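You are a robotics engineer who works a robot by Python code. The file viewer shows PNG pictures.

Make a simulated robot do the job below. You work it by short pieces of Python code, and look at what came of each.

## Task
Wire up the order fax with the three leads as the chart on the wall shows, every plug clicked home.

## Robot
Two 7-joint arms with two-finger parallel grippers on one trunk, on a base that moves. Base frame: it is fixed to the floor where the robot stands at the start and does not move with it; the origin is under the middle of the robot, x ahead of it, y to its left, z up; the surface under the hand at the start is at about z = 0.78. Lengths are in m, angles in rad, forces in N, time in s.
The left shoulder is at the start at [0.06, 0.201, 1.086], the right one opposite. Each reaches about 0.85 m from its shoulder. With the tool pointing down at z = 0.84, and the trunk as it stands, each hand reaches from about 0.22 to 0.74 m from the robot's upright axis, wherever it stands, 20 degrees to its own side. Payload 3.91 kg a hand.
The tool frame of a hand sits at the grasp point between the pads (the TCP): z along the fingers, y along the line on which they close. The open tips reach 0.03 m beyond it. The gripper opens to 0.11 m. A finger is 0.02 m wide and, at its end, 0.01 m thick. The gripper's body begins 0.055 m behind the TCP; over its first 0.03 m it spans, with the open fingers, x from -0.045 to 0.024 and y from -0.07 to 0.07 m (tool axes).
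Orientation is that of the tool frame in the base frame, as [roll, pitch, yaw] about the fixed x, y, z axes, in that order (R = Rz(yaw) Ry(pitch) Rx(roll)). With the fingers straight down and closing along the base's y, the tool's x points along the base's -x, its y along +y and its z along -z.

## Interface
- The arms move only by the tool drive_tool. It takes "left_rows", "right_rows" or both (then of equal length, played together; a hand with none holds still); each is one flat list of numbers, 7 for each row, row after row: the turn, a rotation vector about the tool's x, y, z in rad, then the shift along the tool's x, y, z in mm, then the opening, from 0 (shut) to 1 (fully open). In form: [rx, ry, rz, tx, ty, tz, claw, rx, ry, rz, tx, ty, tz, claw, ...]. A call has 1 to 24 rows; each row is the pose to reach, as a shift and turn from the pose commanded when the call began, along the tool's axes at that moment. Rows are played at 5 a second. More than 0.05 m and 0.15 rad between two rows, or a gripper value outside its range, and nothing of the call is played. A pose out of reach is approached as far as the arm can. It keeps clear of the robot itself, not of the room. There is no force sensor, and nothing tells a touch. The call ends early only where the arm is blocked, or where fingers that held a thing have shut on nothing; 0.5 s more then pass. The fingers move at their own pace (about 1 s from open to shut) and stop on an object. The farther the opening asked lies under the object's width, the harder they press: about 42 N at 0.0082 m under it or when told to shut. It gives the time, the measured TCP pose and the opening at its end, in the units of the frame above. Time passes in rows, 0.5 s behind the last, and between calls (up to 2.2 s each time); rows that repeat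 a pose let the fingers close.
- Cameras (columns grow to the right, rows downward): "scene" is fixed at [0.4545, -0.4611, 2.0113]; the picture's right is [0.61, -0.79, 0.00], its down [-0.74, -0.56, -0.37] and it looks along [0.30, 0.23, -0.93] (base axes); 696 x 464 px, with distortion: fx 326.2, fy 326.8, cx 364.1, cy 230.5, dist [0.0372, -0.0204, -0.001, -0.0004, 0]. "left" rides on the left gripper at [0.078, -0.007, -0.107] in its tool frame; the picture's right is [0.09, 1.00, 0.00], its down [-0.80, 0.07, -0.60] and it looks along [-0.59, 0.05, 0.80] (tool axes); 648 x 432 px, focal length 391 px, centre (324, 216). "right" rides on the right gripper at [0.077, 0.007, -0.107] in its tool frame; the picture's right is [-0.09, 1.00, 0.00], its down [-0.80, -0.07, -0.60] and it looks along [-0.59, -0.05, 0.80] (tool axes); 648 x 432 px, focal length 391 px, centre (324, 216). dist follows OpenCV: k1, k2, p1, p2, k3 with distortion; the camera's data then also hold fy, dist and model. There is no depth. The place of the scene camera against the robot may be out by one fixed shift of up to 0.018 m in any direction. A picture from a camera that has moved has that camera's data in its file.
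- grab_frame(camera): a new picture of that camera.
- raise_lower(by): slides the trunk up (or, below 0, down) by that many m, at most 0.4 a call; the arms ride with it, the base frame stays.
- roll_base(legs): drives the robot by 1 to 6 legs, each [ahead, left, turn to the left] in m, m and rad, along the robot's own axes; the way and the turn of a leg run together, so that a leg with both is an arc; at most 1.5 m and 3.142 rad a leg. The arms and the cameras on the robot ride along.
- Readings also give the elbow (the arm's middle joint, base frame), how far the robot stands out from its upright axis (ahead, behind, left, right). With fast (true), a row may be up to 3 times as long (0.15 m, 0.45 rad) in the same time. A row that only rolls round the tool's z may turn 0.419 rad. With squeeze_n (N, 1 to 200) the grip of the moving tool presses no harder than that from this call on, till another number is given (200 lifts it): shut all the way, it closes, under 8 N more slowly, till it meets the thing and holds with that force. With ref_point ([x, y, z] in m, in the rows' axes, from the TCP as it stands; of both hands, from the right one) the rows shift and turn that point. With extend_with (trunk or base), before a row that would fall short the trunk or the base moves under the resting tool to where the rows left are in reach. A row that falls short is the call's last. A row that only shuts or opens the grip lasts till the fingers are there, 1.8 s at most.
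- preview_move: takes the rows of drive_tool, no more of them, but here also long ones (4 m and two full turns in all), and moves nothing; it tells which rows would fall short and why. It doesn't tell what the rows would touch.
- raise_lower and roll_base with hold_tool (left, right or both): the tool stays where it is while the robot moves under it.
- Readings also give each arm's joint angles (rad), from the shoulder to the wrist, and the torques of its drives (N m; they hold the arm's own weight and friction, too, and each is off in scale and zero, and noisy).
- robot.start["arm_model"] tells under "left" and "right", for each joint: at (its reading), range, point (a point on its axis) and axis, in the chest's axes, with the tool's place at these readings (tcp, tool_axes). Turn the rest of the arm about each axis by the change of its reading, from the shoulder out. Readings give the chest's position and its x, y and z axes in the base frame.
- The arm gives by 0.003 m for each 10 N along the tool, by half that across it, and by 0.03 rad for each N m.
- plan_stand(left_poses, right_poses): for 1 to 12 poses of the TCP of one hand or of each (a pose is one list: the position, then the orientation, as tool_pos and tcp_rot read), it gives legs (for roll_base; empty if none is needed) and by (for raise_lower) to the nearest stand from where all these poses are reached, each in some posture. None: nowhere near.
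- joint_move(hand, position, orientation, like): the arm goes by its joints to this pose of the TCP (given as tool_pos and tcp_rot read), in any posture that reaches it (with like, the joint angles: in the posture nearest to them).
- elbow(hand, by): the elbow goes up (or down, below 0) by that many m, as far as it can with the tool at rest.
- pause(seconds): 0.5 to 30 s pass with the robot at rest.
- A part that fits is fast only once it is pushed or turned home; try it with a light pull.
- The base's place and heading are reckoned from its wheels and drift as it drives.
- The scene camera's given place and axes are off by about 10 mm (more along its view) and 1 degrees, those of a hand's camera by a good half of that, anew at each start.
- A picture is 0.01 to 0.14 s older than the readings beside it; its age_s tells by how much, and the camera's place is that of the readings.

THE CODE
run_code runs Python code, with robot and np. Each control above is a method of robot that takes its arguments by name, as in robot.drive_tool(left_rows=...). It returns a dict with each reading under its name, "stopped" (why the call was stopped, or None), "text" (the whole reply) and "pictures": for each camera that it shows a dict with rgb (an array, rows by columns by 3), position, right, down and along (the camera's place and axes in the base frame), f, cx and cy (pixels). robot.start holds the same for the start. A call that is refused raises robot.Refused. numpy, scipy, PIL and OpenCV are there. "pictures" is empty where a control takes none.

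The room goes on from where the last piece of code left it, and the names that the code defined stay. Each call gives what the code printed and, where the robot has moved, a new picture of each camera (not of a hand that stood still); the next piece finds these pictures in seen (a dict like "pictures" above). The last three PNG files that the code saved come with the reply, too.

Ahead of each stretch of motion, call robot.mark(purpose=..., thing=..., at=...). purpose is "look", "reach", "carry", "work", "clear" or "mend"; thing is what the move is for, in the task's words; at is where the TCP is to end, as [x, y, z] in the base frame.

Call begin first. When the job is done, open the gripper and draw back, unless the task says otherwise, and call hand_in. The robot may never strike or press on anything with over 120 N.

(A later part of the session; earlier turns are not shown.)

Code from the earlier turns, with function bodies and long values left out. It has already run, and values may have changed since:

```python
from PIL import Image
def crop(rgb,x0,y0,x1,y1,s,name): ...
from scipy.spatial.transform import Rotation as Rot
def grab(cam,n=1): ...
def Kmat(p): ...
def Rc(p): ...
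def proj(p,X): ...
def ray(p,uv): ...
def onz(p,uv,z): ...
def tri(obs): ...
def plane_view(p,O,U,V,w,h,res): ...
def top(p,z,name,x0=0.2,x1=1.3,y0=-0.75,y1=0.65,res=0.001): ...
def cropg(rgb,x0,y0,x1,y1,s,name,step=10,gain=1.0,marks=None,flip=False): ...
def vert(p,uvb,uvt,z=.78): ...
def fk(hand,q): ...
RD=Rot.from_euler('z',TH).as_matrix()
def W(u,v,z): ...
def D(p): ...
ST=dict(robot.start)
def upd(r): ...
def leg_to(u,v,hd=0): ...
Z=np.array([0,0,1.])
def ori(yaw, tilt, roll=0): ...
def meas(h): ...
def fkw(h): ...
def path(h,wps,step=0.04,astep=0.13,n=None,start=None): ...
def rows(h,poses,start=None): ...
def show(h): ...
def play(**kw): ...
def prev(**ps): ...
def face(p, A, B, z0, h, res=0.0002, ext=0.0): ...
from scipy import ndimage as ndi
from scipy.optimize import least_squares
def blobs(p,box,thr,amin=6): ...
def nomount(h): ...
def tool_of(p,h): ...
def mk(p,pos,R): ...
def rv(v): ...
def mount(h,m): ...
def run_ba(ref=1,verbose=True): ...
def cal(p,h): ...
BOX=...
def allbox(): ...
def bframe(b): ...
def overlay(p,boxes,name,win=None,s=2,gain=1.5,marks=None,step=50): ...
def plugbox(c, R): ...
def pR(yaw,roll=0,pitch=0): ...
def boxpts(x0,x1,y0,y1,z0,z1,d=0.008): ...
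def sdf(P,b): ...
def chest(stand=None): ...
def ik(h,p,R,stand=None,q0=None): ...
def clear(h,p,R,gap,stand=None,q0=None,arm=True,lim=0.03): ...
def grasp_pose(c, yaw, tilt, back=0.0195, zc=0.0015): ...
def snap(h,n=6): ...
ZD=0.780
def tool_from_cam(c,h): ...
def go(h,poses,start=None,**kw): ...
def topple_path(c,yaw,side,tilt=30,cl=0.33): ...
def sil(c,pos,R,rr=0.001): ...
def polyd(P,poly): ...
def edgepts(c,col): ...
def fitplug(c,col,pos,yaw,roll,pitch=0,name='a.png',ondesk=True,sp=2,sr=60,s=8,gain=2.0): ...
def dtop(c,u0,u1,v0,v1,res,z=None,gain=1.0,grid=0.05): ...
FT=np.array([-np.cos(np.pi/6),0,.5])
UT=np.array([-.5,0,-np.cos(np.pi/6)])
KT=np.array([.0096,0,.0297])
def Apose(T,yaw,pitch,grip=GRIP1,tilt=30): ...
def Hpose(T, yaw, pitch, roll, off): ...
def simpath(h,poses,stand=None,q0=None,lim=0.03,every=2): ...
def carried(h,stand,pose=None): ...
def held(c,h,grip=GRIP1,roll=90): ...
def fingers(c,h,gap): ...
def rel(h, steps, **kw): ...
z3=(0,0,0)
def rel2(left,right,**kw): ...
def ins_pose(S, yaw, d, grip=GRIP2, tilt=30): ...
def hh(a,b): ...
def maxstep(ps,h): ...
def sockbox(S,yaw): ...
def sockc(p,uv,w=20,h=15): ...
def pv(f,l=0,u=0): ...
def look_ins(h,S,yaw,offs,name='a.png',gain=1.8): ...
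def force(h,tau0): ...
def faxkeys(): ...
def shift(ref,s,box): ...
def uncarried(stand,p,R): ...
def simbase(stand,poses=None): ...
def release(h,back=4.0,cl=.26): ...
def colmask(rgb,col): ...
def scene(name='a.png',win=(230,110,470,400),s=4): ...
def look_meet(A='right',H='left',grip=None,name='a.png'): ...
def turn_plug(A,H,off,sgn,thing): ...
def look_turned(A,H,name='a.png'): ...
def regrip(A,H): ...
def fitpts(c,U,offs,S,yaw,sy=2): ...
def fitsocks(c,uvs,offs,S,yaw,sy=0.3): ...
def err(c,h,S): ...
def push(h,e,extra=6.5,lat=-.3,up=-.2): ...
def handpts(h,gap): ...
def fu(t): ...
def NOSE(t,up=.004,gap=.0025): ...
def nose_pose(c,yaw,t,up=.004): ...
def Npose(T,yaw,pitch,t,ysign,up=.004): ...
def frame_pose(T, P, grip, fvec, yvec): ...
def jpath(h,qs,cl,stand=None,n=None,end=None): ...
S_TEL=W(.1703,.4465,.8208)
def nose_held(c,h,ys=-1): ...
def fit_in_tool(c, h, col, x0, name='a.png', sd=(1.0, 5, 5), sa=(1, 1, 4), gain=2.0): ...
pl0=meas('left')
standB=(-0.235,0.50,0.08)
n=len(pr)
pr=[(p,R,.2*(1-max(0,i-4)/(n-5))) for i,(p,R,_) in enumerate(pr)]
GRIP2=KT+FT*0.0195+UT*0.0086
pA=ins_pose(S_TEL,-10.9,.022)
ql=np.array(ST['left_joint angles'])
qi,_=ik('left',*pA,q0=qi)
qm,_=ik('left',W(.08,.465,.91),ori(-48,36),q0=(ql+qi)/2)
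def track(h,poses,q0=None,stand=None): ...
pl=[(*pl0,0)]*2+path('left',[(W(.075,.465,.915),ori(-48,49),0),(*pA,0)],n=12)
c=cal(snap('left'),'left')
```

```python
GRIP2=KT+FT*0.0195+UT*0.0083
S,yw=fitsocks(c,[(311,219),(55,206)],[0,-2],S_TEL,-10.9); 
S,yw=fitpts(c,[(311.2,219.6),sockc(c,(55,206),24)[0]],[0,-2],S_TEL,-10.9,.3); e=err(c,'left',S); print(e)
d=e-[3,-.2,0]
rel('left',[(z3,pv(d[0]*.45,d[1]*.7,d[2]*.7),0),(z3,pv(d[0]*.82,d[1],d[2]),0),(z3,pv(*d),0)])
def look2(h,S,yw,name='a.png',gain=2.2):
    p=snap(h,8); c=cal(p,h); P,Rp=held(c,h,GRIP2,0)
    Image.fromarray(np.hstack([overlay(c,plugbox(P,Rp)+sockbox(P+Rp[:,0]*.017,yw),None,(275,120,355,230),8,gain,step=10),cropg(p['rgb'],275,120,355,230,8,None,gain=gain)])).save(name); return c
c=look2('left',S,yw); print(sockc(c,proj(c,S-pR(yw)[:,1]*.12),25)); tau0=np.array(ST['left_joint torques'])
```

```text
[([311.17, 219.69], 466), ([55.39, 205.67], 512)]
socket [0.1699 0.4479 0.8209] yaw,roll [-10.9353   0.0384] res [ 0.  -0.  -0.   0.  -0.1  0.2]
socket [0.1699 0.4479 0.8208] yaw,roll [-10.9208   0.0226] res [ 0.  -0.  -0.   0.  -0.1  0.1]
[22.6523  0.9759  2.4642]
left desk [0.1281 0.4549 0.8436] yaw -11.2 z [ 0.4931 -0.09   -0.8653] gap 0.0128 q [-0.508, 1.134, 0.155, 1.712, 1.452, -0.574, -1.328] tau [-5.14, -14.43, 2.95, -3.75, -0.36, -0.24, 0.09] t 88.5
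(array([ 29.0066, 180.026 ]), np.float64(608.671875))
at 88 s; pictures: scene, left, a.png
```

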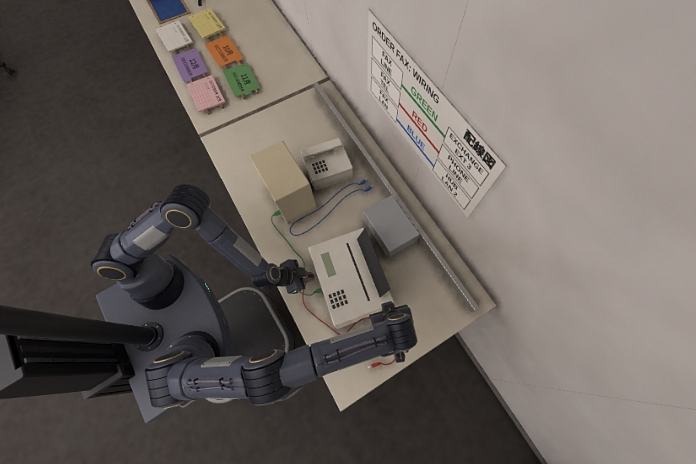

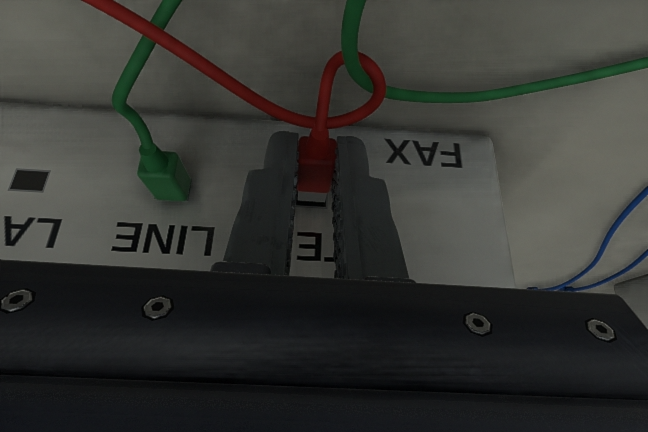

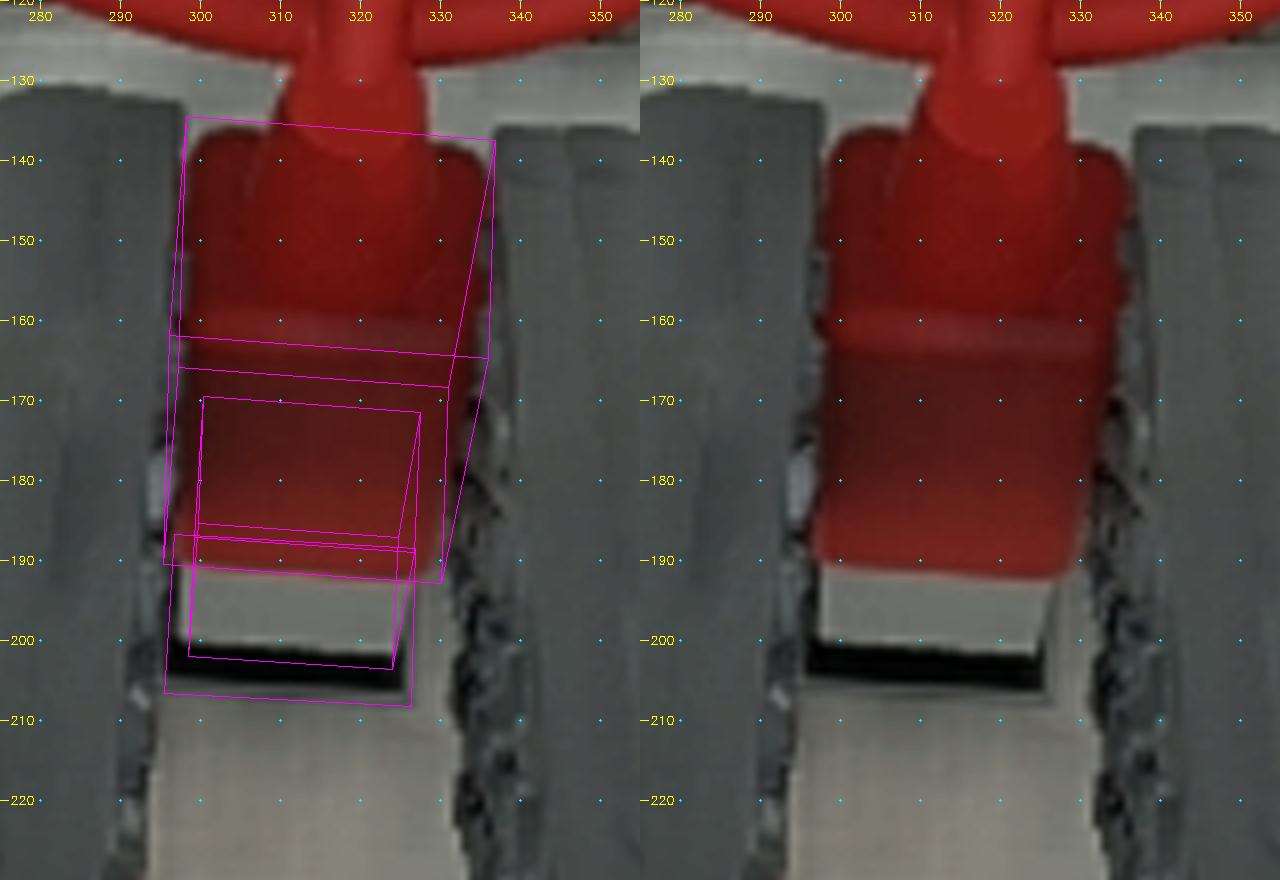

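```python
def face_move(c0,c1,h,S,yw,wins,guess):
    # motion of the held plug against the device's face between two pictures (fwd,left,up in mm)
    n=pR(yw)[:,0]; uv=np.vstack([np.stack(np.meshgrid(np.arange(a,c_),np.arange(b,d_)),-1).reshape(-1,2) for a,b,c_,d_ in wins]).astype(float)
    dr=np.c_[(uv-[324,216])/c0['f'],np.ones(len(uv))]@Rc(c0).T; X=c0['position']+dr*(((S-c0['position'])@n)/(dr@n))[:,None]; P,Rp=held(c0,h,GRIP2,0); x=np.r_[guess,0,0,0.]
    for sg in (3,1.2):
        g=[ndi.gaussian_filter(k['rgb'].astype(float).mean(2),sg) for k in(c0,c1)]; g=[a/ndi.gaussian_filter(a,6) for a in g]; a=ndi.map_coordinates(g[0],uv.T[::-1],order=1)
        def f(x):
            Q=rv(Rp@x[3:]/200); cc=mk(c0,P+Q@(c0['position']-P)+Rp@x[:3]/1000,Q@Rc(c0)); return np.r_[ndi.map_coordinates(g[1],proj(cc,X).T[::-1],order=1,mode='nearest')-a,x[3:]*.03]
        x=least_squares(f,x,diff_step=None,loss='soft_l1',f_scale=.05).x
    return np.round(x,2)
c0=c
robot.mark(purpose='work',thing='red lead: push into FAX TEL',at=ins_pose(S,yw,-.0126)[0].tolist())
push('left',[3,-.2,-.3],7)
c=look2('left',S,yw); wins=[(380,138,470,175),(110,218,208,258)]; print(face_move(c0,c,'left',S,yw,wins,[15,0,0]),'force',force('left',tau0))
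```

```text
left desk [0.1436 0.452  0.8436] yaw -11.2 z [ 0.4832 -0.0864 -0.8712] gap 0.0128 q [-0.487, 1.155, 0.168, 1.639, 1.539, -0.576, -1.449] tau [-2.83, -16.84, 1.46, -10.89, -1.9, -0.1, -0.05] t 89.9
[14.9  -0.23  0.28  0.19  2.3   0.12] force [18.7 -2.2 -5.6]
at 90 s; pictures: scene, left, a.png
```

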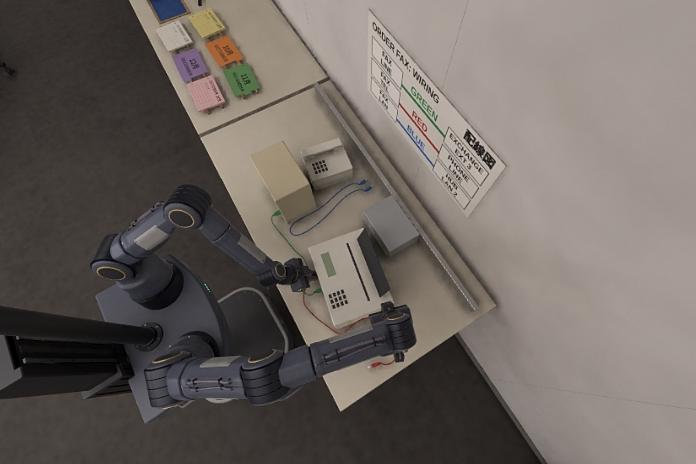

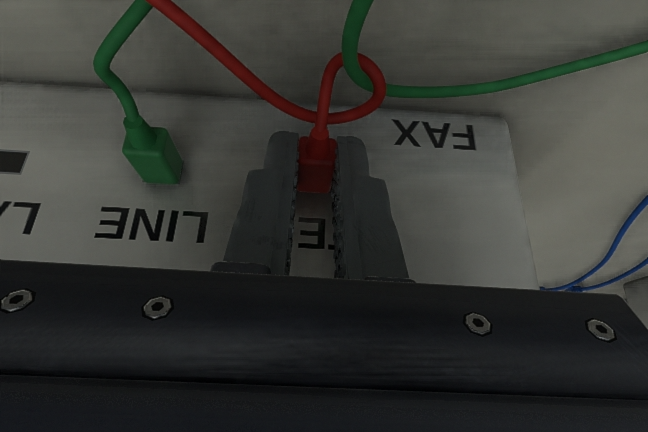

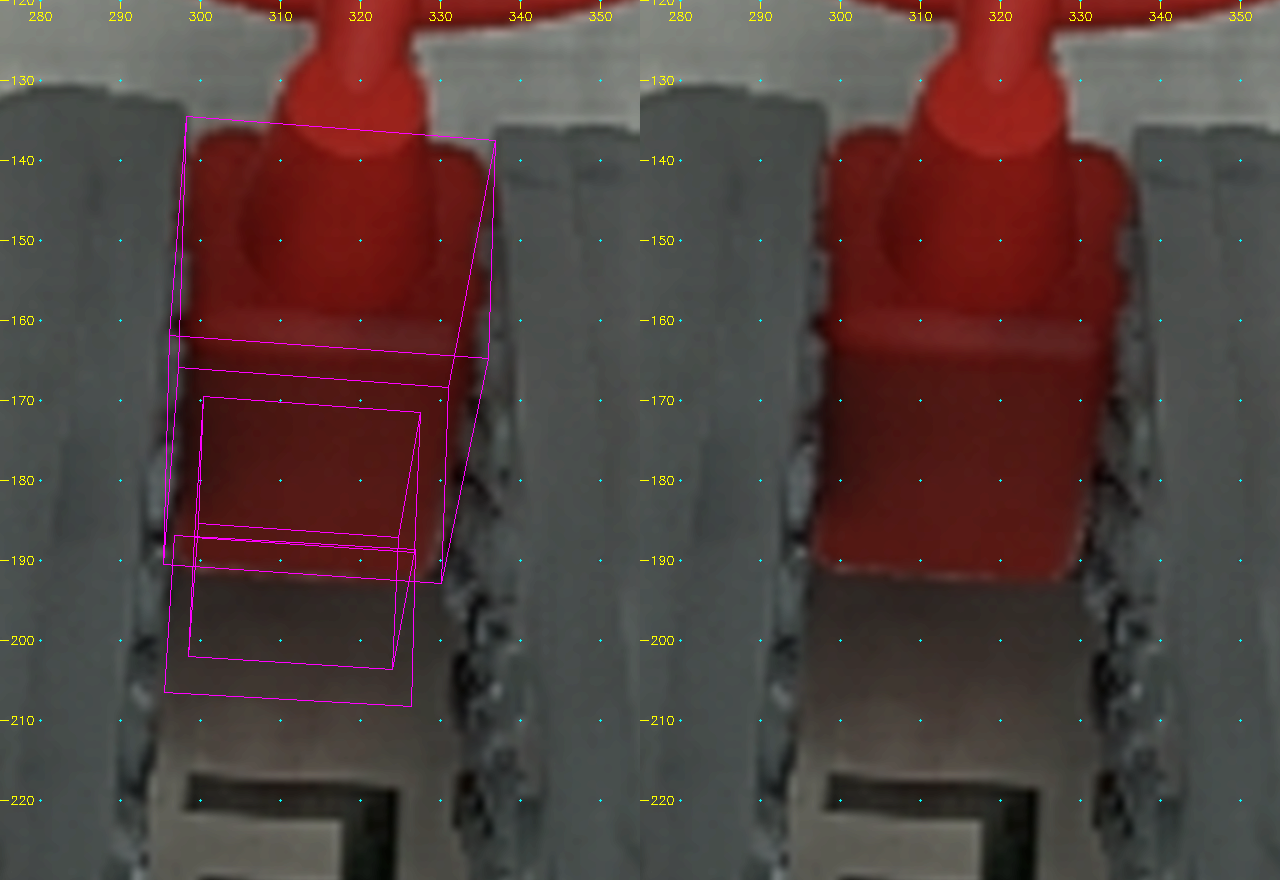

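```python
robot.mark(purpose='work',thing='red lead in FAX TEL: light pull',at=ST['left_tool_pos'])
rel('left',[(z3,pv(-7),0),(z3,pv(-11.7),0)])
c=look2('left',S,yw); print(face_move(c0,c,'left',S,yw,wins,[14,0,0]),'force',force('left',tau0))
s=grab('scene',12); cs=cal(s,'scene'); Image.fromarray(dtop(cs,0.0,.62,.35,1.0,.0006,ZD+.007,gain=1.3)).save('b.png')
for b_ in ((.546,.716),(.549,.676)):
    for yaw in (0,10,20):
        print(b_,yaw,clear('left',*grasp_pose(W(*b_,ZD),yaw,30,.0205,.002),.028,standB,q0=[0,1.2,0,.9,0,.6,0]))
```

```text
left desk [0.143  0.4522 0.8431] yaw -11.2 z [ 0.4987 -0.0931 -0.8618] gap 0.0128 q [-0.497, 1.148, 0.154, 1.667, 1.478, -0.569, -1.375] tau [-5.16, -13.67, 2.82, -0.35, 0.42, -0.21, 0.05] t 90.6
[14.75 -0.22  0.19 -0.12 -0.61 -0.05] force [-7.7  1.6  1.3]
(0.546, 0.716) 0 ({'finger-phone': 0.0091, 'finger-desk': 0.0015, 'body-phone': -0.0129, 'fore-exch': -0.0046}, array([-0.08,  1.44, -0.23,  0.64, -0.16,  0.56,  0.05]), 0.0)
(0.546, 0.716) 10 ({'finger-phone': 0.0155, 'finger-desk': 0.0015, 'body-phone': -0.0042, 'fore-exch': -0.0035}, array([-0.14,  1.47, -0.36,  0.62, -0.17,  0.58,  0.31]), 0.0)
(0.546, 0.716) 20 ({'finger-phone': 0.0205, 'finger-rail': 0.028, 'finger-desk': 0.0015, 'body-phone': 0.0024, 'fore-exch': 0.0035}, array([-0.19,  1.52, -0.45,  0.56, -0.19,  0.66,  0.57]), 0.0)
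(0.549, 0.676) 0 ({'finger-desk': 0.0015, 'body-phone': 0.0222, 'fore-exch': -0.0004}, array([-0.14,  1.48, -0.26,  0.61, -0.17,  0.58,  0.13]), 0.0)
(0.549, 0.676) 10 ({'finger-rail': 0.0292, 'finger-desk': 0.0015, 'body-phone': 0.029, 'fore-exch': 0.0121}, array([-0.2 ,  1.52, -0.37,  0.57, -0.18,  0.62,  0.39]), 0.0)
(0.549, 0.676) 20 ({'finger-rail': 0.025, 'finger-desk': 0.0015, 'body-hub': 0.0215, 'fore-exch': 0.0253}, array([-0.23,  1.57, -0.44,  0.48, -0.22,  0.72,  0.64]), 0.0)
at 91 s; pictures: scene, a.png, b.png
```

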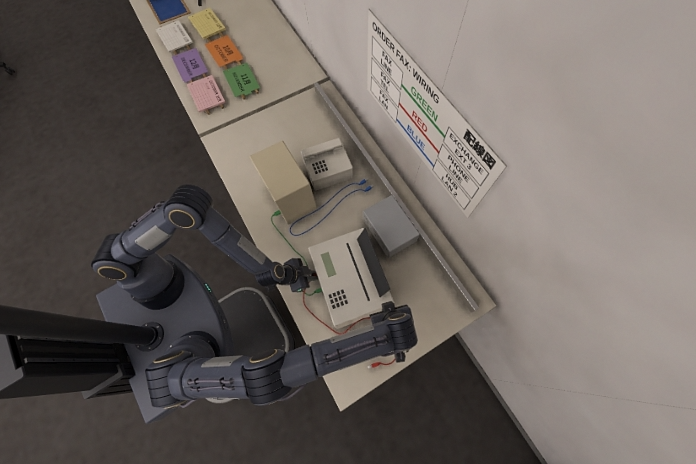

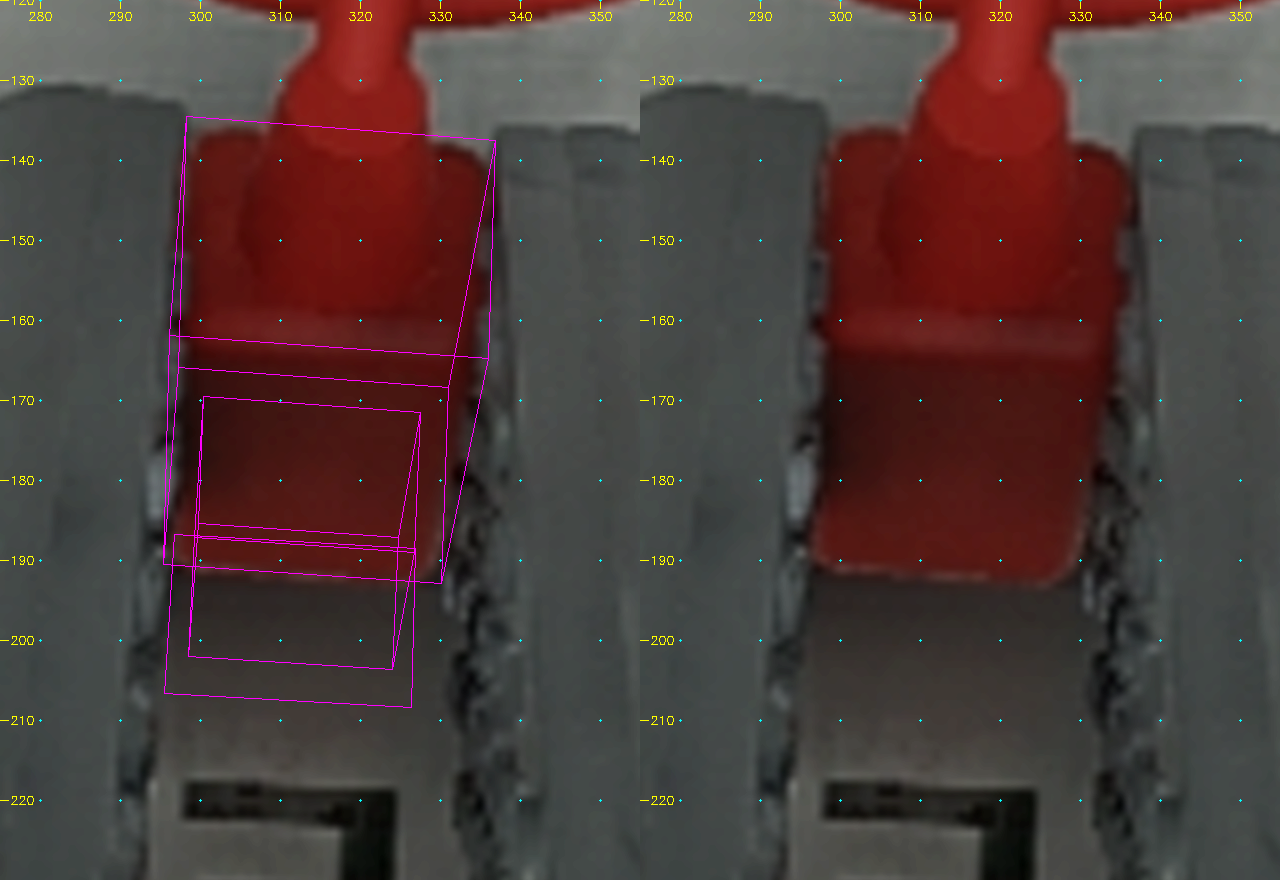

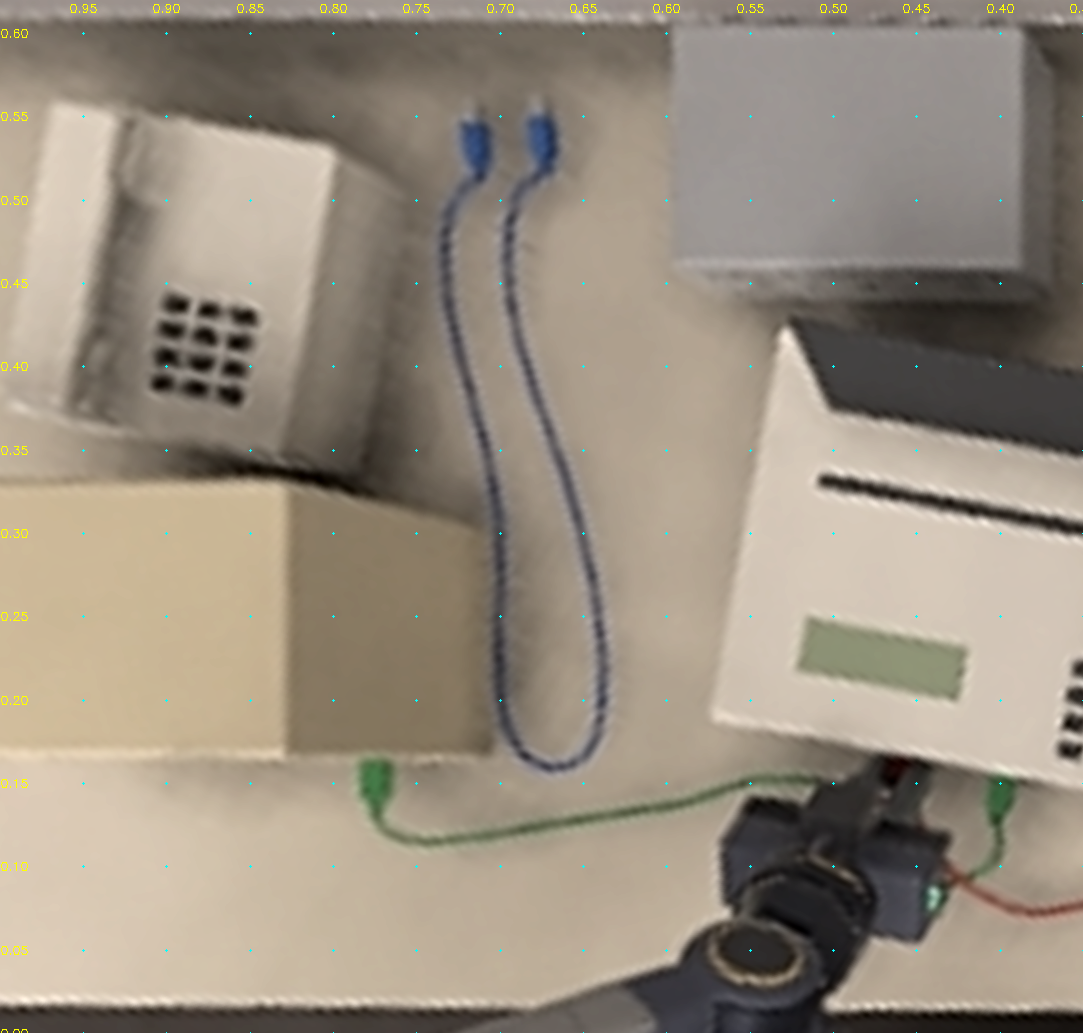

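```python
b2=W(.548,.675,ZD+.007)
def tip_pose(X,R): return X-R@[0,0,.0297],R
for st in [(-.235,.50,.08),(-.235,.45,.08),(-.235,.45,0),(-.23,.42,.04),(-.235,.45,.04,1.13)]:
    print('==',st)
    print(' pick',clear('left',*grasp_pose(b2,9,30,.0205,.002),.028,st,q0=[0,1.2,0,.9,0,.6,0]))
    keep=BOX['hub'][1]; BOX['hub'][1]=.60
    for v in (.35,.47): print(' push',clear('right',*tip_pose(W(.485,v,.835),ori(75,22)),0,st))
    BOX['hub'][1]=.578
    print(' ins',clear('left',*ins_pose(W(.4416,.578,.8205),0,.02),.0138,st,q0=[0,1.2,0,.9,0,.6,0]))
    BOX['hub'][1]=keep
```

```text
== (-0.235, 0.5, 0.08)
 pick ({'finger-desk': 0.0015, 'body-phone': 0.0293, 'fore-exch': 0.0116}, array([-0.2 ,  1.51, -0.37,  0.59, -0.18,  0.61,  0.37]), 0.0)
 push ({}, array([ 0.16,  1.3 ,  0.05,  0.56, -0.01,  1.16, -1.4 ]), 0.0)
 push ({'finger-hub': 0.0183, 'body-fax': 0.0281, 'body-tray': 0.0262}, array([-0.02,  1.39,  0.03,  0.51, -0.02,  1.11, -1.22]), 0.0)
 ins ({'body-fax': 0.0177, 'cam-fax': 0.0259}, array([-0.61,  1.22, -0.53,  1.42,  0.05,  0.19,  0.29]), 0.0)
== (-0.235, 0.45, 0.08)
 pick ({'finger-desk': 0.0015, 'body-phone': 0.0293, 'fore-exch': 0.0175}, array([-0.12,  1.47, -0.33,  0.61, -0.17,  0.59,  0.27]), 0.0)
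 push ({}, array([ 0.09,  1.33,  0.04,  0.57, -0.02,  1.12, -1.32]), 0.0)
 push ({'finger-hub': 0.0183, 'body-fax': 0.0281, 'body-tray': 0.0262}, array([-0.1 ,  1.47,  0.03,  0.4 , -0.03,  1.15, -1.14]), 0.0)
 ins ({'body-fax': 0.0177, 'cam-fax': 0.0259}, array([-0.5 ,  1.16, -0.49,  1.47,  0.02,  0.14,  0.19]), 0.0)
== (-0.235, 0.45, 0)
 pick ({'finger-desk': 0.0015, 'body-phone': 0.0293, 'fore-exch': 0.0251}, array([-0.07,  1.38, -0.37,  0.76, -0.13,  0.5 ,  0.26]), 0.0)
 push ({}, array([ 0.  ,  1.46,  0.05,  0.36, -0.03,  1.23, -1.32]), 0.0)
 push ({'finger-hub': 0.0183, 'body-fax': 0.0281, 'body-tray': 0.0262, 'fore-tray': 0.027}, array([-0.18,  1.66,  0.04,  0.05, -0.03,  1.32, -1.14]), 0.0034)
 ins ({'body-fax': 0.0177, 'cam-fax': 0.0259}, array([-0.44,  1.1 , -0.51,  1.55,  0.05,  0.1 ,  0.16]), 0.0)
== (-0.23, 0.42, 0.04)
 pick ({'finger-desk': 0.0015, 'body-phone': 0.0293, 'fore-exch': 0.0257}, array([-0.05,  1.39, -0.33,  0.72, -0.14,  0.52,  0.2 ]), 0.0)
 push ({}, array([-0.  ,  1.38,  0.04,  0.52, -0.02,  1.13, -1.27]), 0.0)
 push ({'finger-hub': 0.0183, 'body-fax': 0.0281, 'body-tray': 0.0262}, array([-0.18,  1.61,  0.03,  0.17, -0.03,  1.25, -1.1 ]), 0.0)
 ins ({'body-fax': 0.0177, 'cam-fax': 0.0259}, array([-0.39,  1.08, -0.47,  1.55,  0.02,  0.09,  0.11]), 0.0)
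== (-0.235, 0.45, 0.04, 1.13)
 pick ({'finger-desk': 0.0015, 'body-phone': 0.0293, 'fore-exch': 0.0239}, array([-0.06,  1.53, -0.35,  0.6 , -0.15,  0.51,  0.27]), 0.0)
 push ({}, array([ 0.07,  1.48,  0.04,  0.42, -0.02,  1.13, -1.35]), 0.0)
 push ({'finger-hub': 0.0183, 'body-fax': 0.0281, 'body-tray': 0.0262}, array([-0.12,  1.7 ,  0.03,  0.09, -0.03,  1.24, -1.17]), 0.0)
 ins ({'body-fax': 0.0177, 'cam-fax': 0.0259}, array([-0.43,  1.23, -0.48,  1.47,  0.08,  0.05,  0.14]), 0.0)
at 91 s; pictures: none, as the robot has not moved
```

```python
standB=(-.235,.45,.06)
p0,R0_=meas('left'); robot.mark(purpose='clear',thing='red lead in FAX TEL',at=(p0-R0_[:,2]*.045).tolist())
release('left'); p0,R0_=meas('left')
e=uncarried(standB,W(.37,.555,1.03),ori(8,30))
for mid in (ori(-25,35),ori(-10,30),ori(-35,40)):
    pl=[(p0-R0_[:,2]*.018,R0_,.26)]+path('left',[(p0-R0_[:,2]*.045,R0_,.26),(W(.11,.53,.96),mid,.26),(*e,.26)]); Q=track('left',pl); print(len(pl),np.round(Q[-1],2),np.abs(np.diff(Q,axis=0)).sum().round(2))
simbase(standB,{'left':e})
```

```text
left desk [0.1426 0.4529 0.8441] yaw -11.2 z [ 0.4915 -0.0896 -0.8663] gap 0.0286 q [-0.496, 1.15, 0.159, 1.656, 1.506, -0.574, -1.408] tau [-5.0, -14.91, 3.09, -3.82, -0.24, -0.23, -0.02] t 91.5
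11 [-0.19  0.76  0.29  1.45  2.09 -0.84 -2.1 ] 3.72
11 [-0.17  0.77  0.31  1.45  2.07 -0.85 -2.09] 3.03
13 [-0.19  0.76  0.28  1.45  2.09 -0.84 -2.1 ] 5.1
0.33 left [0.288 0.601 1.03 ] {}
0.33 right [0.329 0.154 1.031] {}
0.66 left [0.328 0.578 1.03 ] {}
0.66 right [0.371 0.132 1.031] {}
1 left [0.37  0.555 1.03 ] {}
1 right [0.415 0.109 1.031] {}
at 92 s; pictures: scene, left
```

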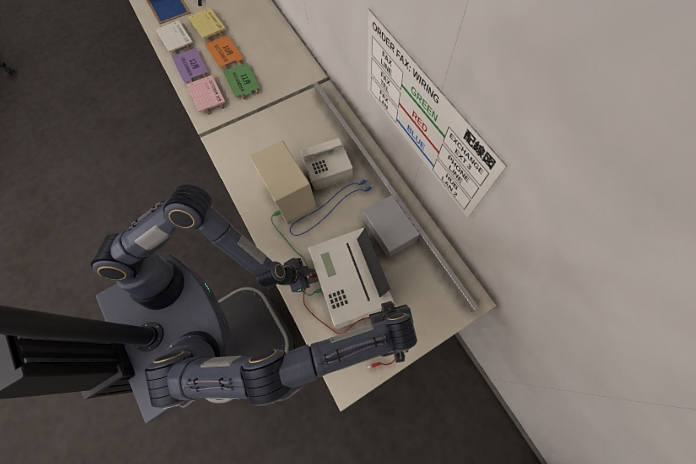

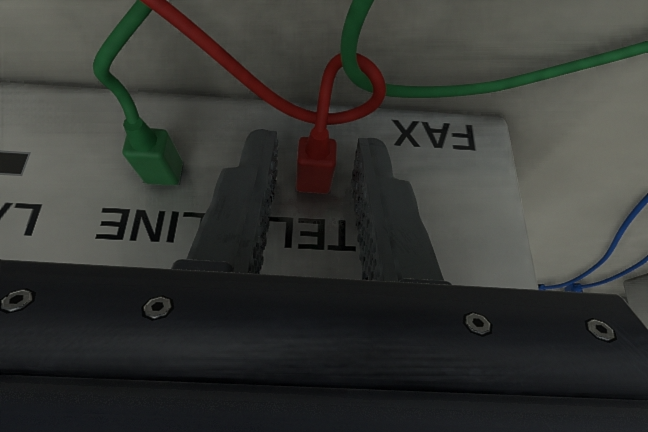

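```python
best=[]
for y1,t1,y2,t2 in [(-45,42,-30,25),(-40,40,-25,20),(-50,40,-25,25),(-40,33,-25,22),(-45,48,-45,30),(-35,45,-45,30)]:
    pl=[(p0-R0_[:,2]*.018,R0_,.26)]+path('left',[(p0-R0_[:,2]*.04,ori(-16,32),.26),(W(.09,.48,.925),ori(y1,t1),.26),(W(.14,.555,.99),ori(y2,t2),.26),(*e,.26)]); Q=track('left',pl); print(y1,t1,y2,t2,len(pl),np.round(Q[-1],2),np.abs(np.diff(Q,axis=0)).sum().round(2)); best.append(pl)
```

```text
-45 42 -30 25 17 [-1.    1.09 -1.17  1.45  0.72  0.69 -0.1 ] 8.39
-40 40 -25 20 16 [-0.13  0.78  0.37  1.45  2.02 -0.88 -2.07] 6.87
-50 40 -25 25 18 [-1.02  1.12 -1.21  1.45  0.77  0.71 -0.14] 8.34
-40 33 -25 22 15 [-0.18  0.76  0.3   1.45  2.08 -0.84 -2.09] 5.36
-45 48 -45 30 19 [-0.96  1.02 -1.05  1.45  0.53  0.64  0.01] 8.96
-35 45 -45 30 17 [-0.99  1.06 -1.12  1.45  0.64  0.66 -0.05] 8.83
at 92 s; pictures: none, as the robot has not moved
```

```python
pl=[(p0-R0_[:,2]*.018,R0_,.26)]+path('left',[(p0-R0_[:,2]*.05,R0_,.26),(W(.09,.49,.98),R0_,.26)]); q1=track('left',pl)[-1]
e=uncarried(standB,W(.35,.53,1.04),ori(0,25))
qe,_=ik('left',*e,q0=[-.35,.6,0,1.5,-.5,.6,.5]); print(q1,qe)
cc,Cc=chest()
for a in np.linspace(0,1,9):
    q=q1+(qe-q1)*a; p,R,_,_=fk('left',q); print(np.round(D(cc+Cc@p),3),clear('left',cc+Cc@p,Rot.from_matrix(Cc@R).as_matrix(),.03,q0=q,lim=.06)[0])
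```

```text
[-0.4617  0.7351  0.3169  1.8979  1.8199 -0.7045 -1.6753] [-0.4678  0.7253 -0.0978  1.4376 -0.5666  0.7612  0.6392]
[0.09 0.49 0.98] {}
[0.141 0.462 1.013] {}
[0.171 0.438 1.043] {}
[0.184 0.422 1.063] {}
[0.188 0.419 1.068] {}
[0.189 0.434 1.06 ] {}
[0.195 0.469 1.045] {}
[0.208 0.526 1.034] {}
[0.227 0.598 1.038] {}
at 92 s; pictures: none, as the robot has not moved
```

```python
robot.mark(purpose='reach',thing='blue lead, first plug',at=grasp_pose(b2,8,30)[0].tolist())
r=play(left=pl); assert not r['stopped']
def jmove(h,p,R,like):
    r=upd(robot.joint_move(hand=h,position=p.tolist(),orientation=Rot.from_matrix(R).as_euler('xyz').tolist(),like=[float(a) for a in like])); show(h); return r
r=jmove('left',*e,qe); assert not r['stopped']
r=upd(robot.roll_base(legs=[leg_to(*standB)])); print(r['stopped'],D(ST['chest position']),ST['time'])
c=cal(snap('left'),'left'); cr=cal(snap('right'),'right'); bs=[bframe(b) for k,b in allbox().items() if k not in('wall','desk','rail')]
Image.fromarray(np.vstack([overlay(c,bs+plugbox(b2,pR(4,90)),None,(0,0,648,300),gain=2),overlay(cr,bs,None,(0,0,648,300))])).save('a.png')
```

```text
left desk [0.0892 0.4886 0.9803] yaw -11.2 z [ 0.4925 -0.0888 -0.8658] gap 0.0286 q [-0.469, 0.733, 0.314, 1.902, 1.819, -0.707, -1.667] tau [-3.73, -10.85, 3.22, -4.83, -0.29, -0.09, 0.0] t 93.2
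left desk [0.2262 0.5986 1.0392] yaw -0.7 z [ 0.4187 -0.0021 -0.9081] gap 0.0286 q [-0.478, 0.723, -0.11, 1.442, -0.56, 0.759, 0.639] tau [-5.34, -12.81, 1.88, -6.04, -0.25, -0.38, 0.08] t 96.8
None [-0.2324  0.4485  1.0854] 98.5
at 99 s; pictures: scene, right, left, a.png
```

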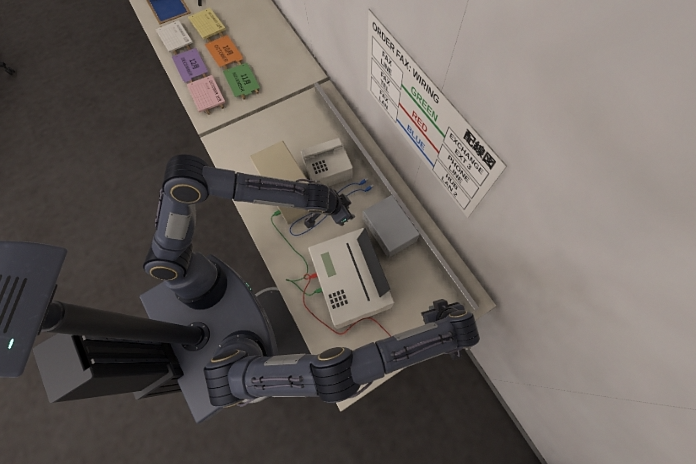

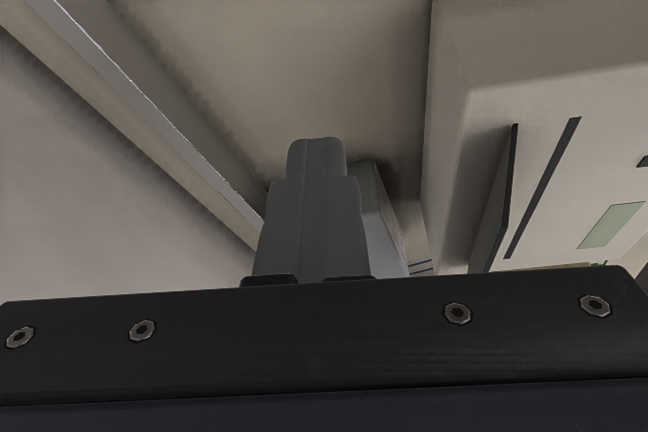

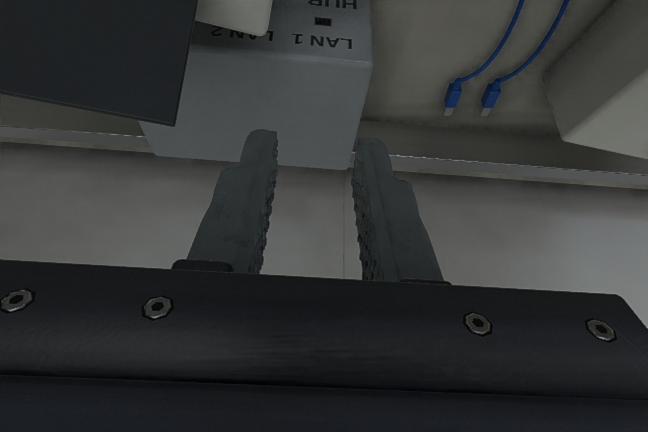

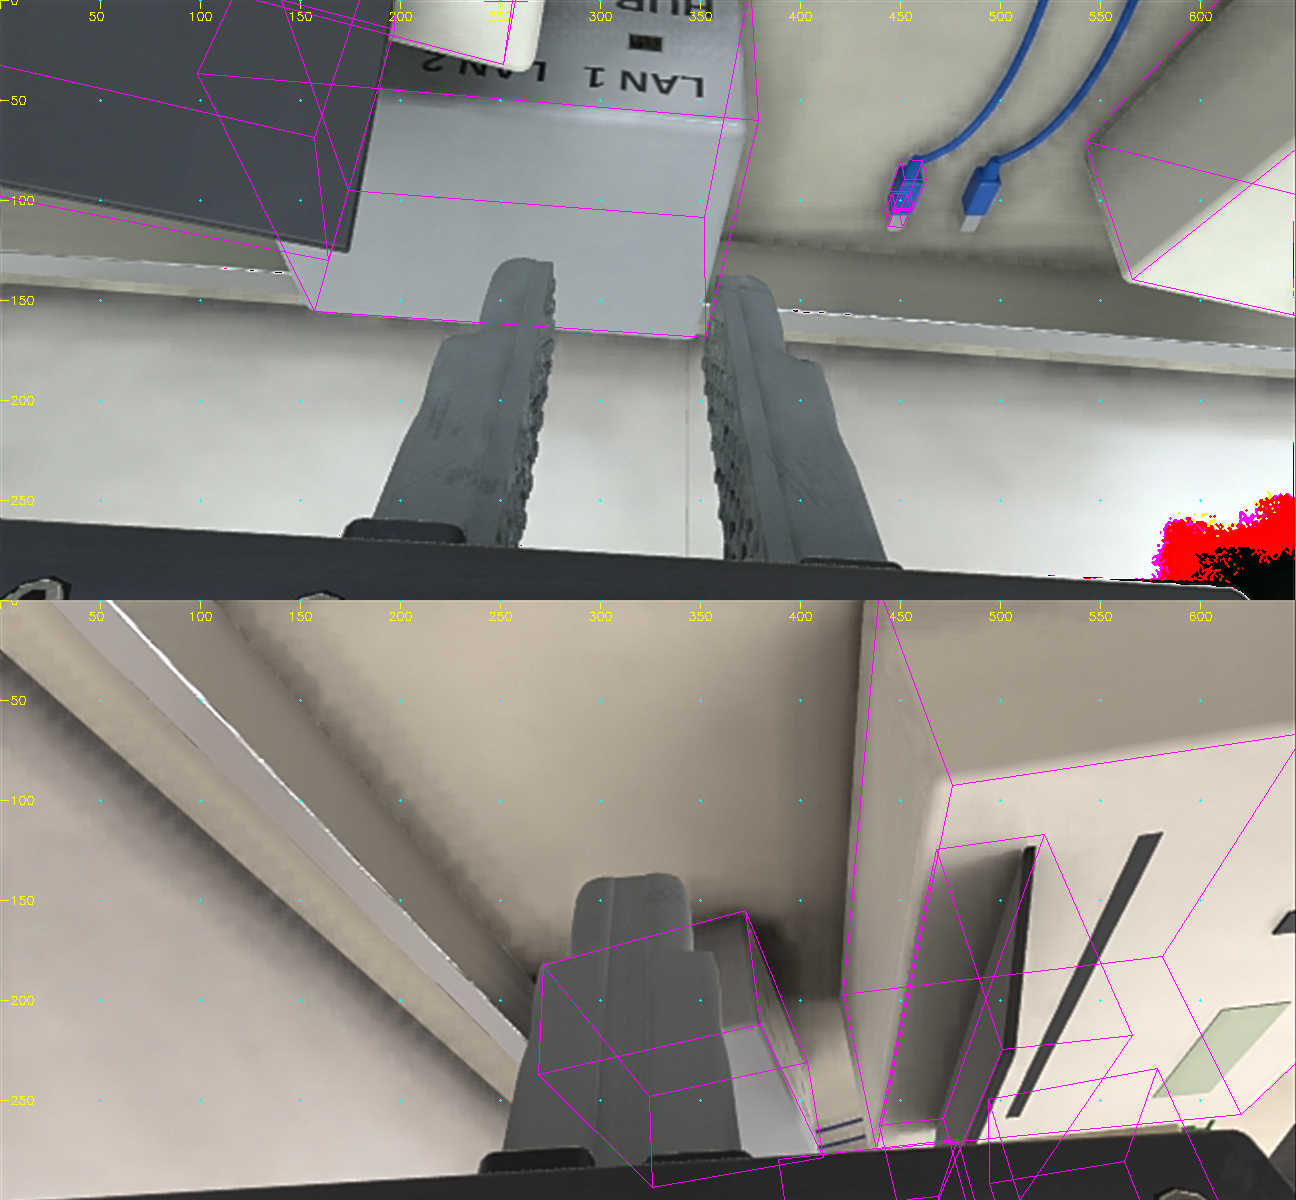

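```python
BOX['fax']=[0.1595,0.390,-11.0,0.216,0.302,ZD,0.9005]
def allbox():
    B=dict(BOX); f=B['fax']; a=np.radians(f[2]); B['tray']=[f[0]+0.178*np.cos(a),f[1]+0.178*np.sin(a),f[2],0.037,0.24,0.9,0.985]
    f=B['phone']; a=np.radians(f[2]); B['handset']=[f[0]-0.05*np.sin(a),f[1]+0.05*np.cos(a),f[2],0.17,0.05,0.868,0.903]; return B
LB=c
bp,ba=fitplug(c,'blue',b2,4,90,name='b.png',sr=3,s=12); bp1,ba1=fitplug(c,'blue',W(.546,.715,ZD+.007),4,90,name=None,sr=3)
p,R=grasp_pose(bp,8,30,back=.0205,zc=0.0025); st=tool_from_cam(c,'left')
pl=path('left',[(W(.43,.62,.99),ori(6,29),.26),(p-R[:,2]*.03+Z*.02,R,.25)],start=st)+[(p+Z*.022-RD[:,0]*.004,R,.25),(p+Z*.010,R,.25)]
Rpush=ori(75,22); pp=tip_pose(W(.485,.35,.835),Rpush)
pr=path('right',[(W(.475,.24,.94),Rpush,0),(*pp,0)],n=len(pl))
print(maxstep(pl,'left'),maxstep(pr,'right')); simpath('left',pl,every=1); simpath('right',pr); prev(left=pl,right=pr)
```

```text
plug u,v,z,yaw,roll,pitch [552.4 675.6 787.    3.3  90.5  -3.8] rms 0.33 97
plug u,v,z,yaw,roll,pitch [548.2 715.  787.    3.6  90.7  -0.7] rms 0.37 98
(np.float64(0.03608864801050716), 0.03642023684663697) (np.float64(0.031055217144296772), 0.006724396490834644)
0 [0.37  0.546 1.028] {} [-0.43  0.75 -0.12  1.41 -0.56  0.73  0.62] 0.0
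1 [0.388 0.568 1.017] {} [-0.38  0.78 -0.13  1.37 -0.56  0.69  0.6 ] 0.0
2 [0.407 0.592 1.004] {} [-0.33  0.82 -0.14  1.33 -0.56  0.66  0.58] 0.0
3 [0.428 0.616 0.989] {} [-0.28  0.87 -0.14  1.27 -0.56  0.63  0.56] 0.0
4 [0.447 0.631 0.962] {} [-0.22  0.95 -0.14  1.2  -0.56  0.6   0.53] 0.0
5 [0.465 0.642 0.933] {} [-0.18  1.03 -0.13  1.12 -0.55  0.58  0.51] 0.0
6 [0.482 0.652 0.906] {} [-0.13  1.11 -0.12  1.02 -0.55  0.57  0.48] 0.0
7 [0.497 0.661 0.882] {} [-0.09  1.19 -0.11  0.93 -0.54  0.57  0.46] 0.0
8 [0.511 0.67  0.859] {} [-0.06  1.28 -0.09  0.82 -0.53  0.58  0.42] 0.0
9 [0.522 0.672 0.835] {'finger-desk': 0.024, 'fore-exch': 0.0261} [-0.03  1.36 -0.08  0.71 -0.52  0.6   0.39] 0.0
10 [0.526 0.672 0.823] {'finger-rail': 0.0267, 'finger-desk': 0.012, 'fore-exch': 0.0177} [-0.02  1.4  -0.07  0.66 -0.52  0.6   0.38] 0.0
1 [0.433 0.142 1.004] {} [ 0.29  0.95  0.05  0.68 -0.02  1.4  -1.52] 0.0
3 [0.451 0.185 0.976] {} [ 0.24  1.03  0.05  0.66 -0.02  1.34 -1.48] 0.0
5 [0.472 0.234 0.944] {} [ 0.18  1.15  0.05  0.58 -0.02  1.3  -1.43] 0.0
7 [0.478 0.281 0.908] {} [ 0.13  1.22  0.05  0.59 -0.02  1.21 -1.38] 0.0
9 [0.481 0.321 0.877] {'finger-hub': 0.0287} [ 0.08  1.3   0.05  0.57 -0.02  1.15 -1.34] 0.0
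10 [0.482 0.339 0.863] {'finger-hub': 0.0103} [ 0.06  1.34  0.04  0.55 -0.02  1.13 -1.32] 0.0
every row is in reach
at 99 s; pictures: scene, b.png
```

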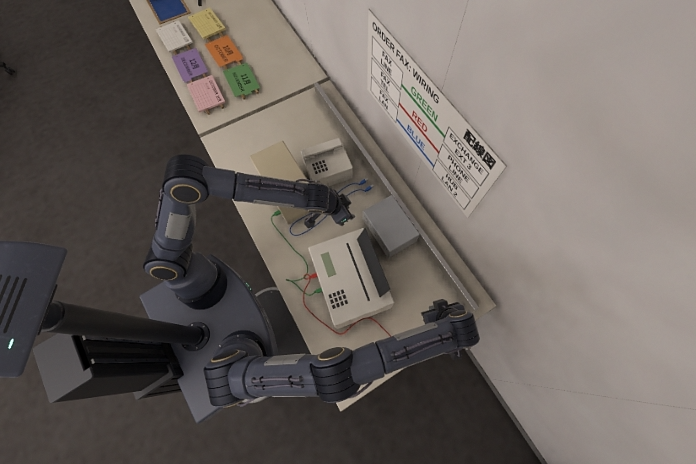

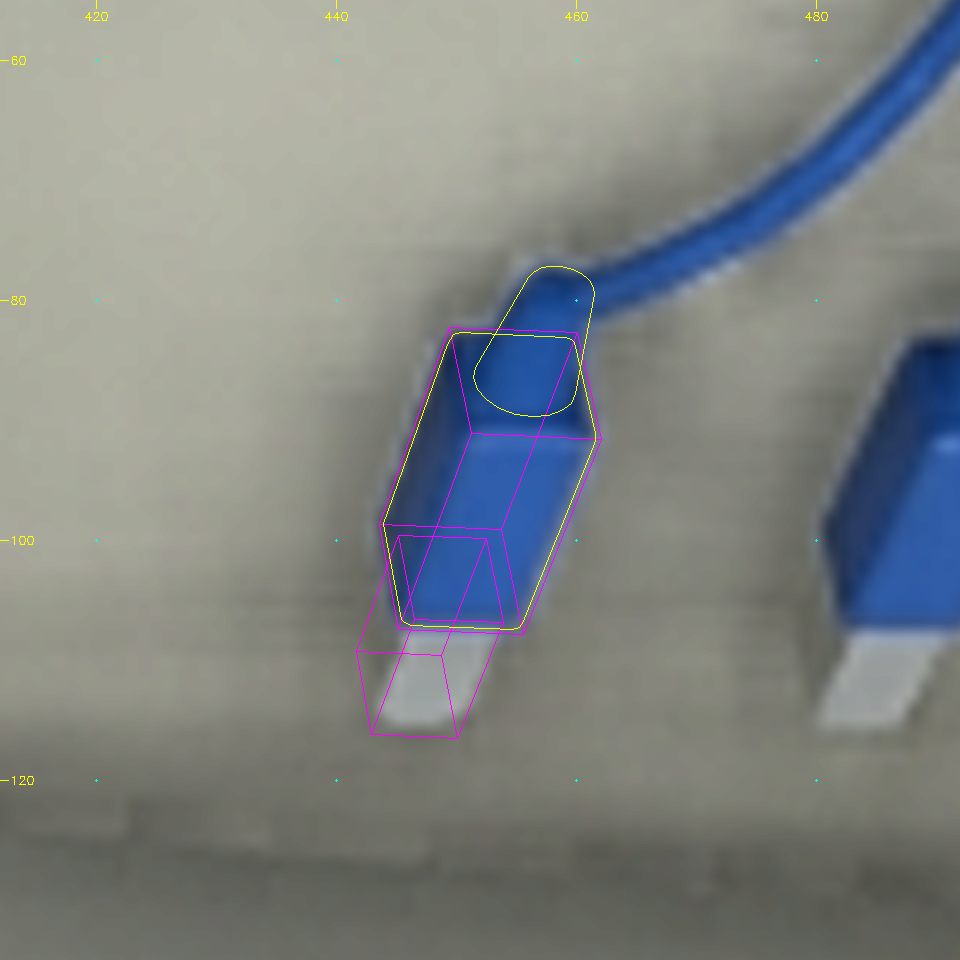

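```python
r=play(left=pl,right=pr)
c=cal(snap('left'),'left'); bp,ba=fitplug(c,'blue',bp,3.5,90,name='b.png',sr=3,sp=.5)
st=tool_from_cam(c,'left'); p,R=grasp_pose(bp,7,30,back=.0205,zc=0.0025); print(RD.T@(p-st[0]),clear('left',p,R,.028))
```

```text
left desk [0.5258 0.6727 0.822 ] yaw 8.0 z [ 0.4942  0.0662 -0.8668] gap 0.0286 q [-0.026, 1.395, -0.084, 0.67, -0.503, 0.597, 0.374] tau [-7.15, -19.12, 1.36, -6.38, -0.14, -0.51, 0.02] t 101.9
right desk [0.4827 0.3398 0.8635] yaw 75.0 z [ 0.0926  0.3611 -0.9279] gap 0.0002 q [0.063, 1.333, 0.054, 0.564, -0.037, 1.129, -1.312] tau [-7.65, -20.98, 2.21, -5.74, 0.36, -0.01, -0.27] t 101.9
plug u,v,z,yaw,roll,pitch [551.4 676.1 787.5   4.   90.1  -3.1] rms 0.49 230
[-0.0014  0.0002 -0.0103] ({'finger-rail': 0.028, 'finger-desk': 0.002, 'body-phone': 0.0273, 'fore-exch': 0.0102}, array([-0.02,  1.42, -0.08,  0.66, -0.51,  0.58,  0.35]), 0.0)
at 102 s; pictures: scene, right, left, b.png
```

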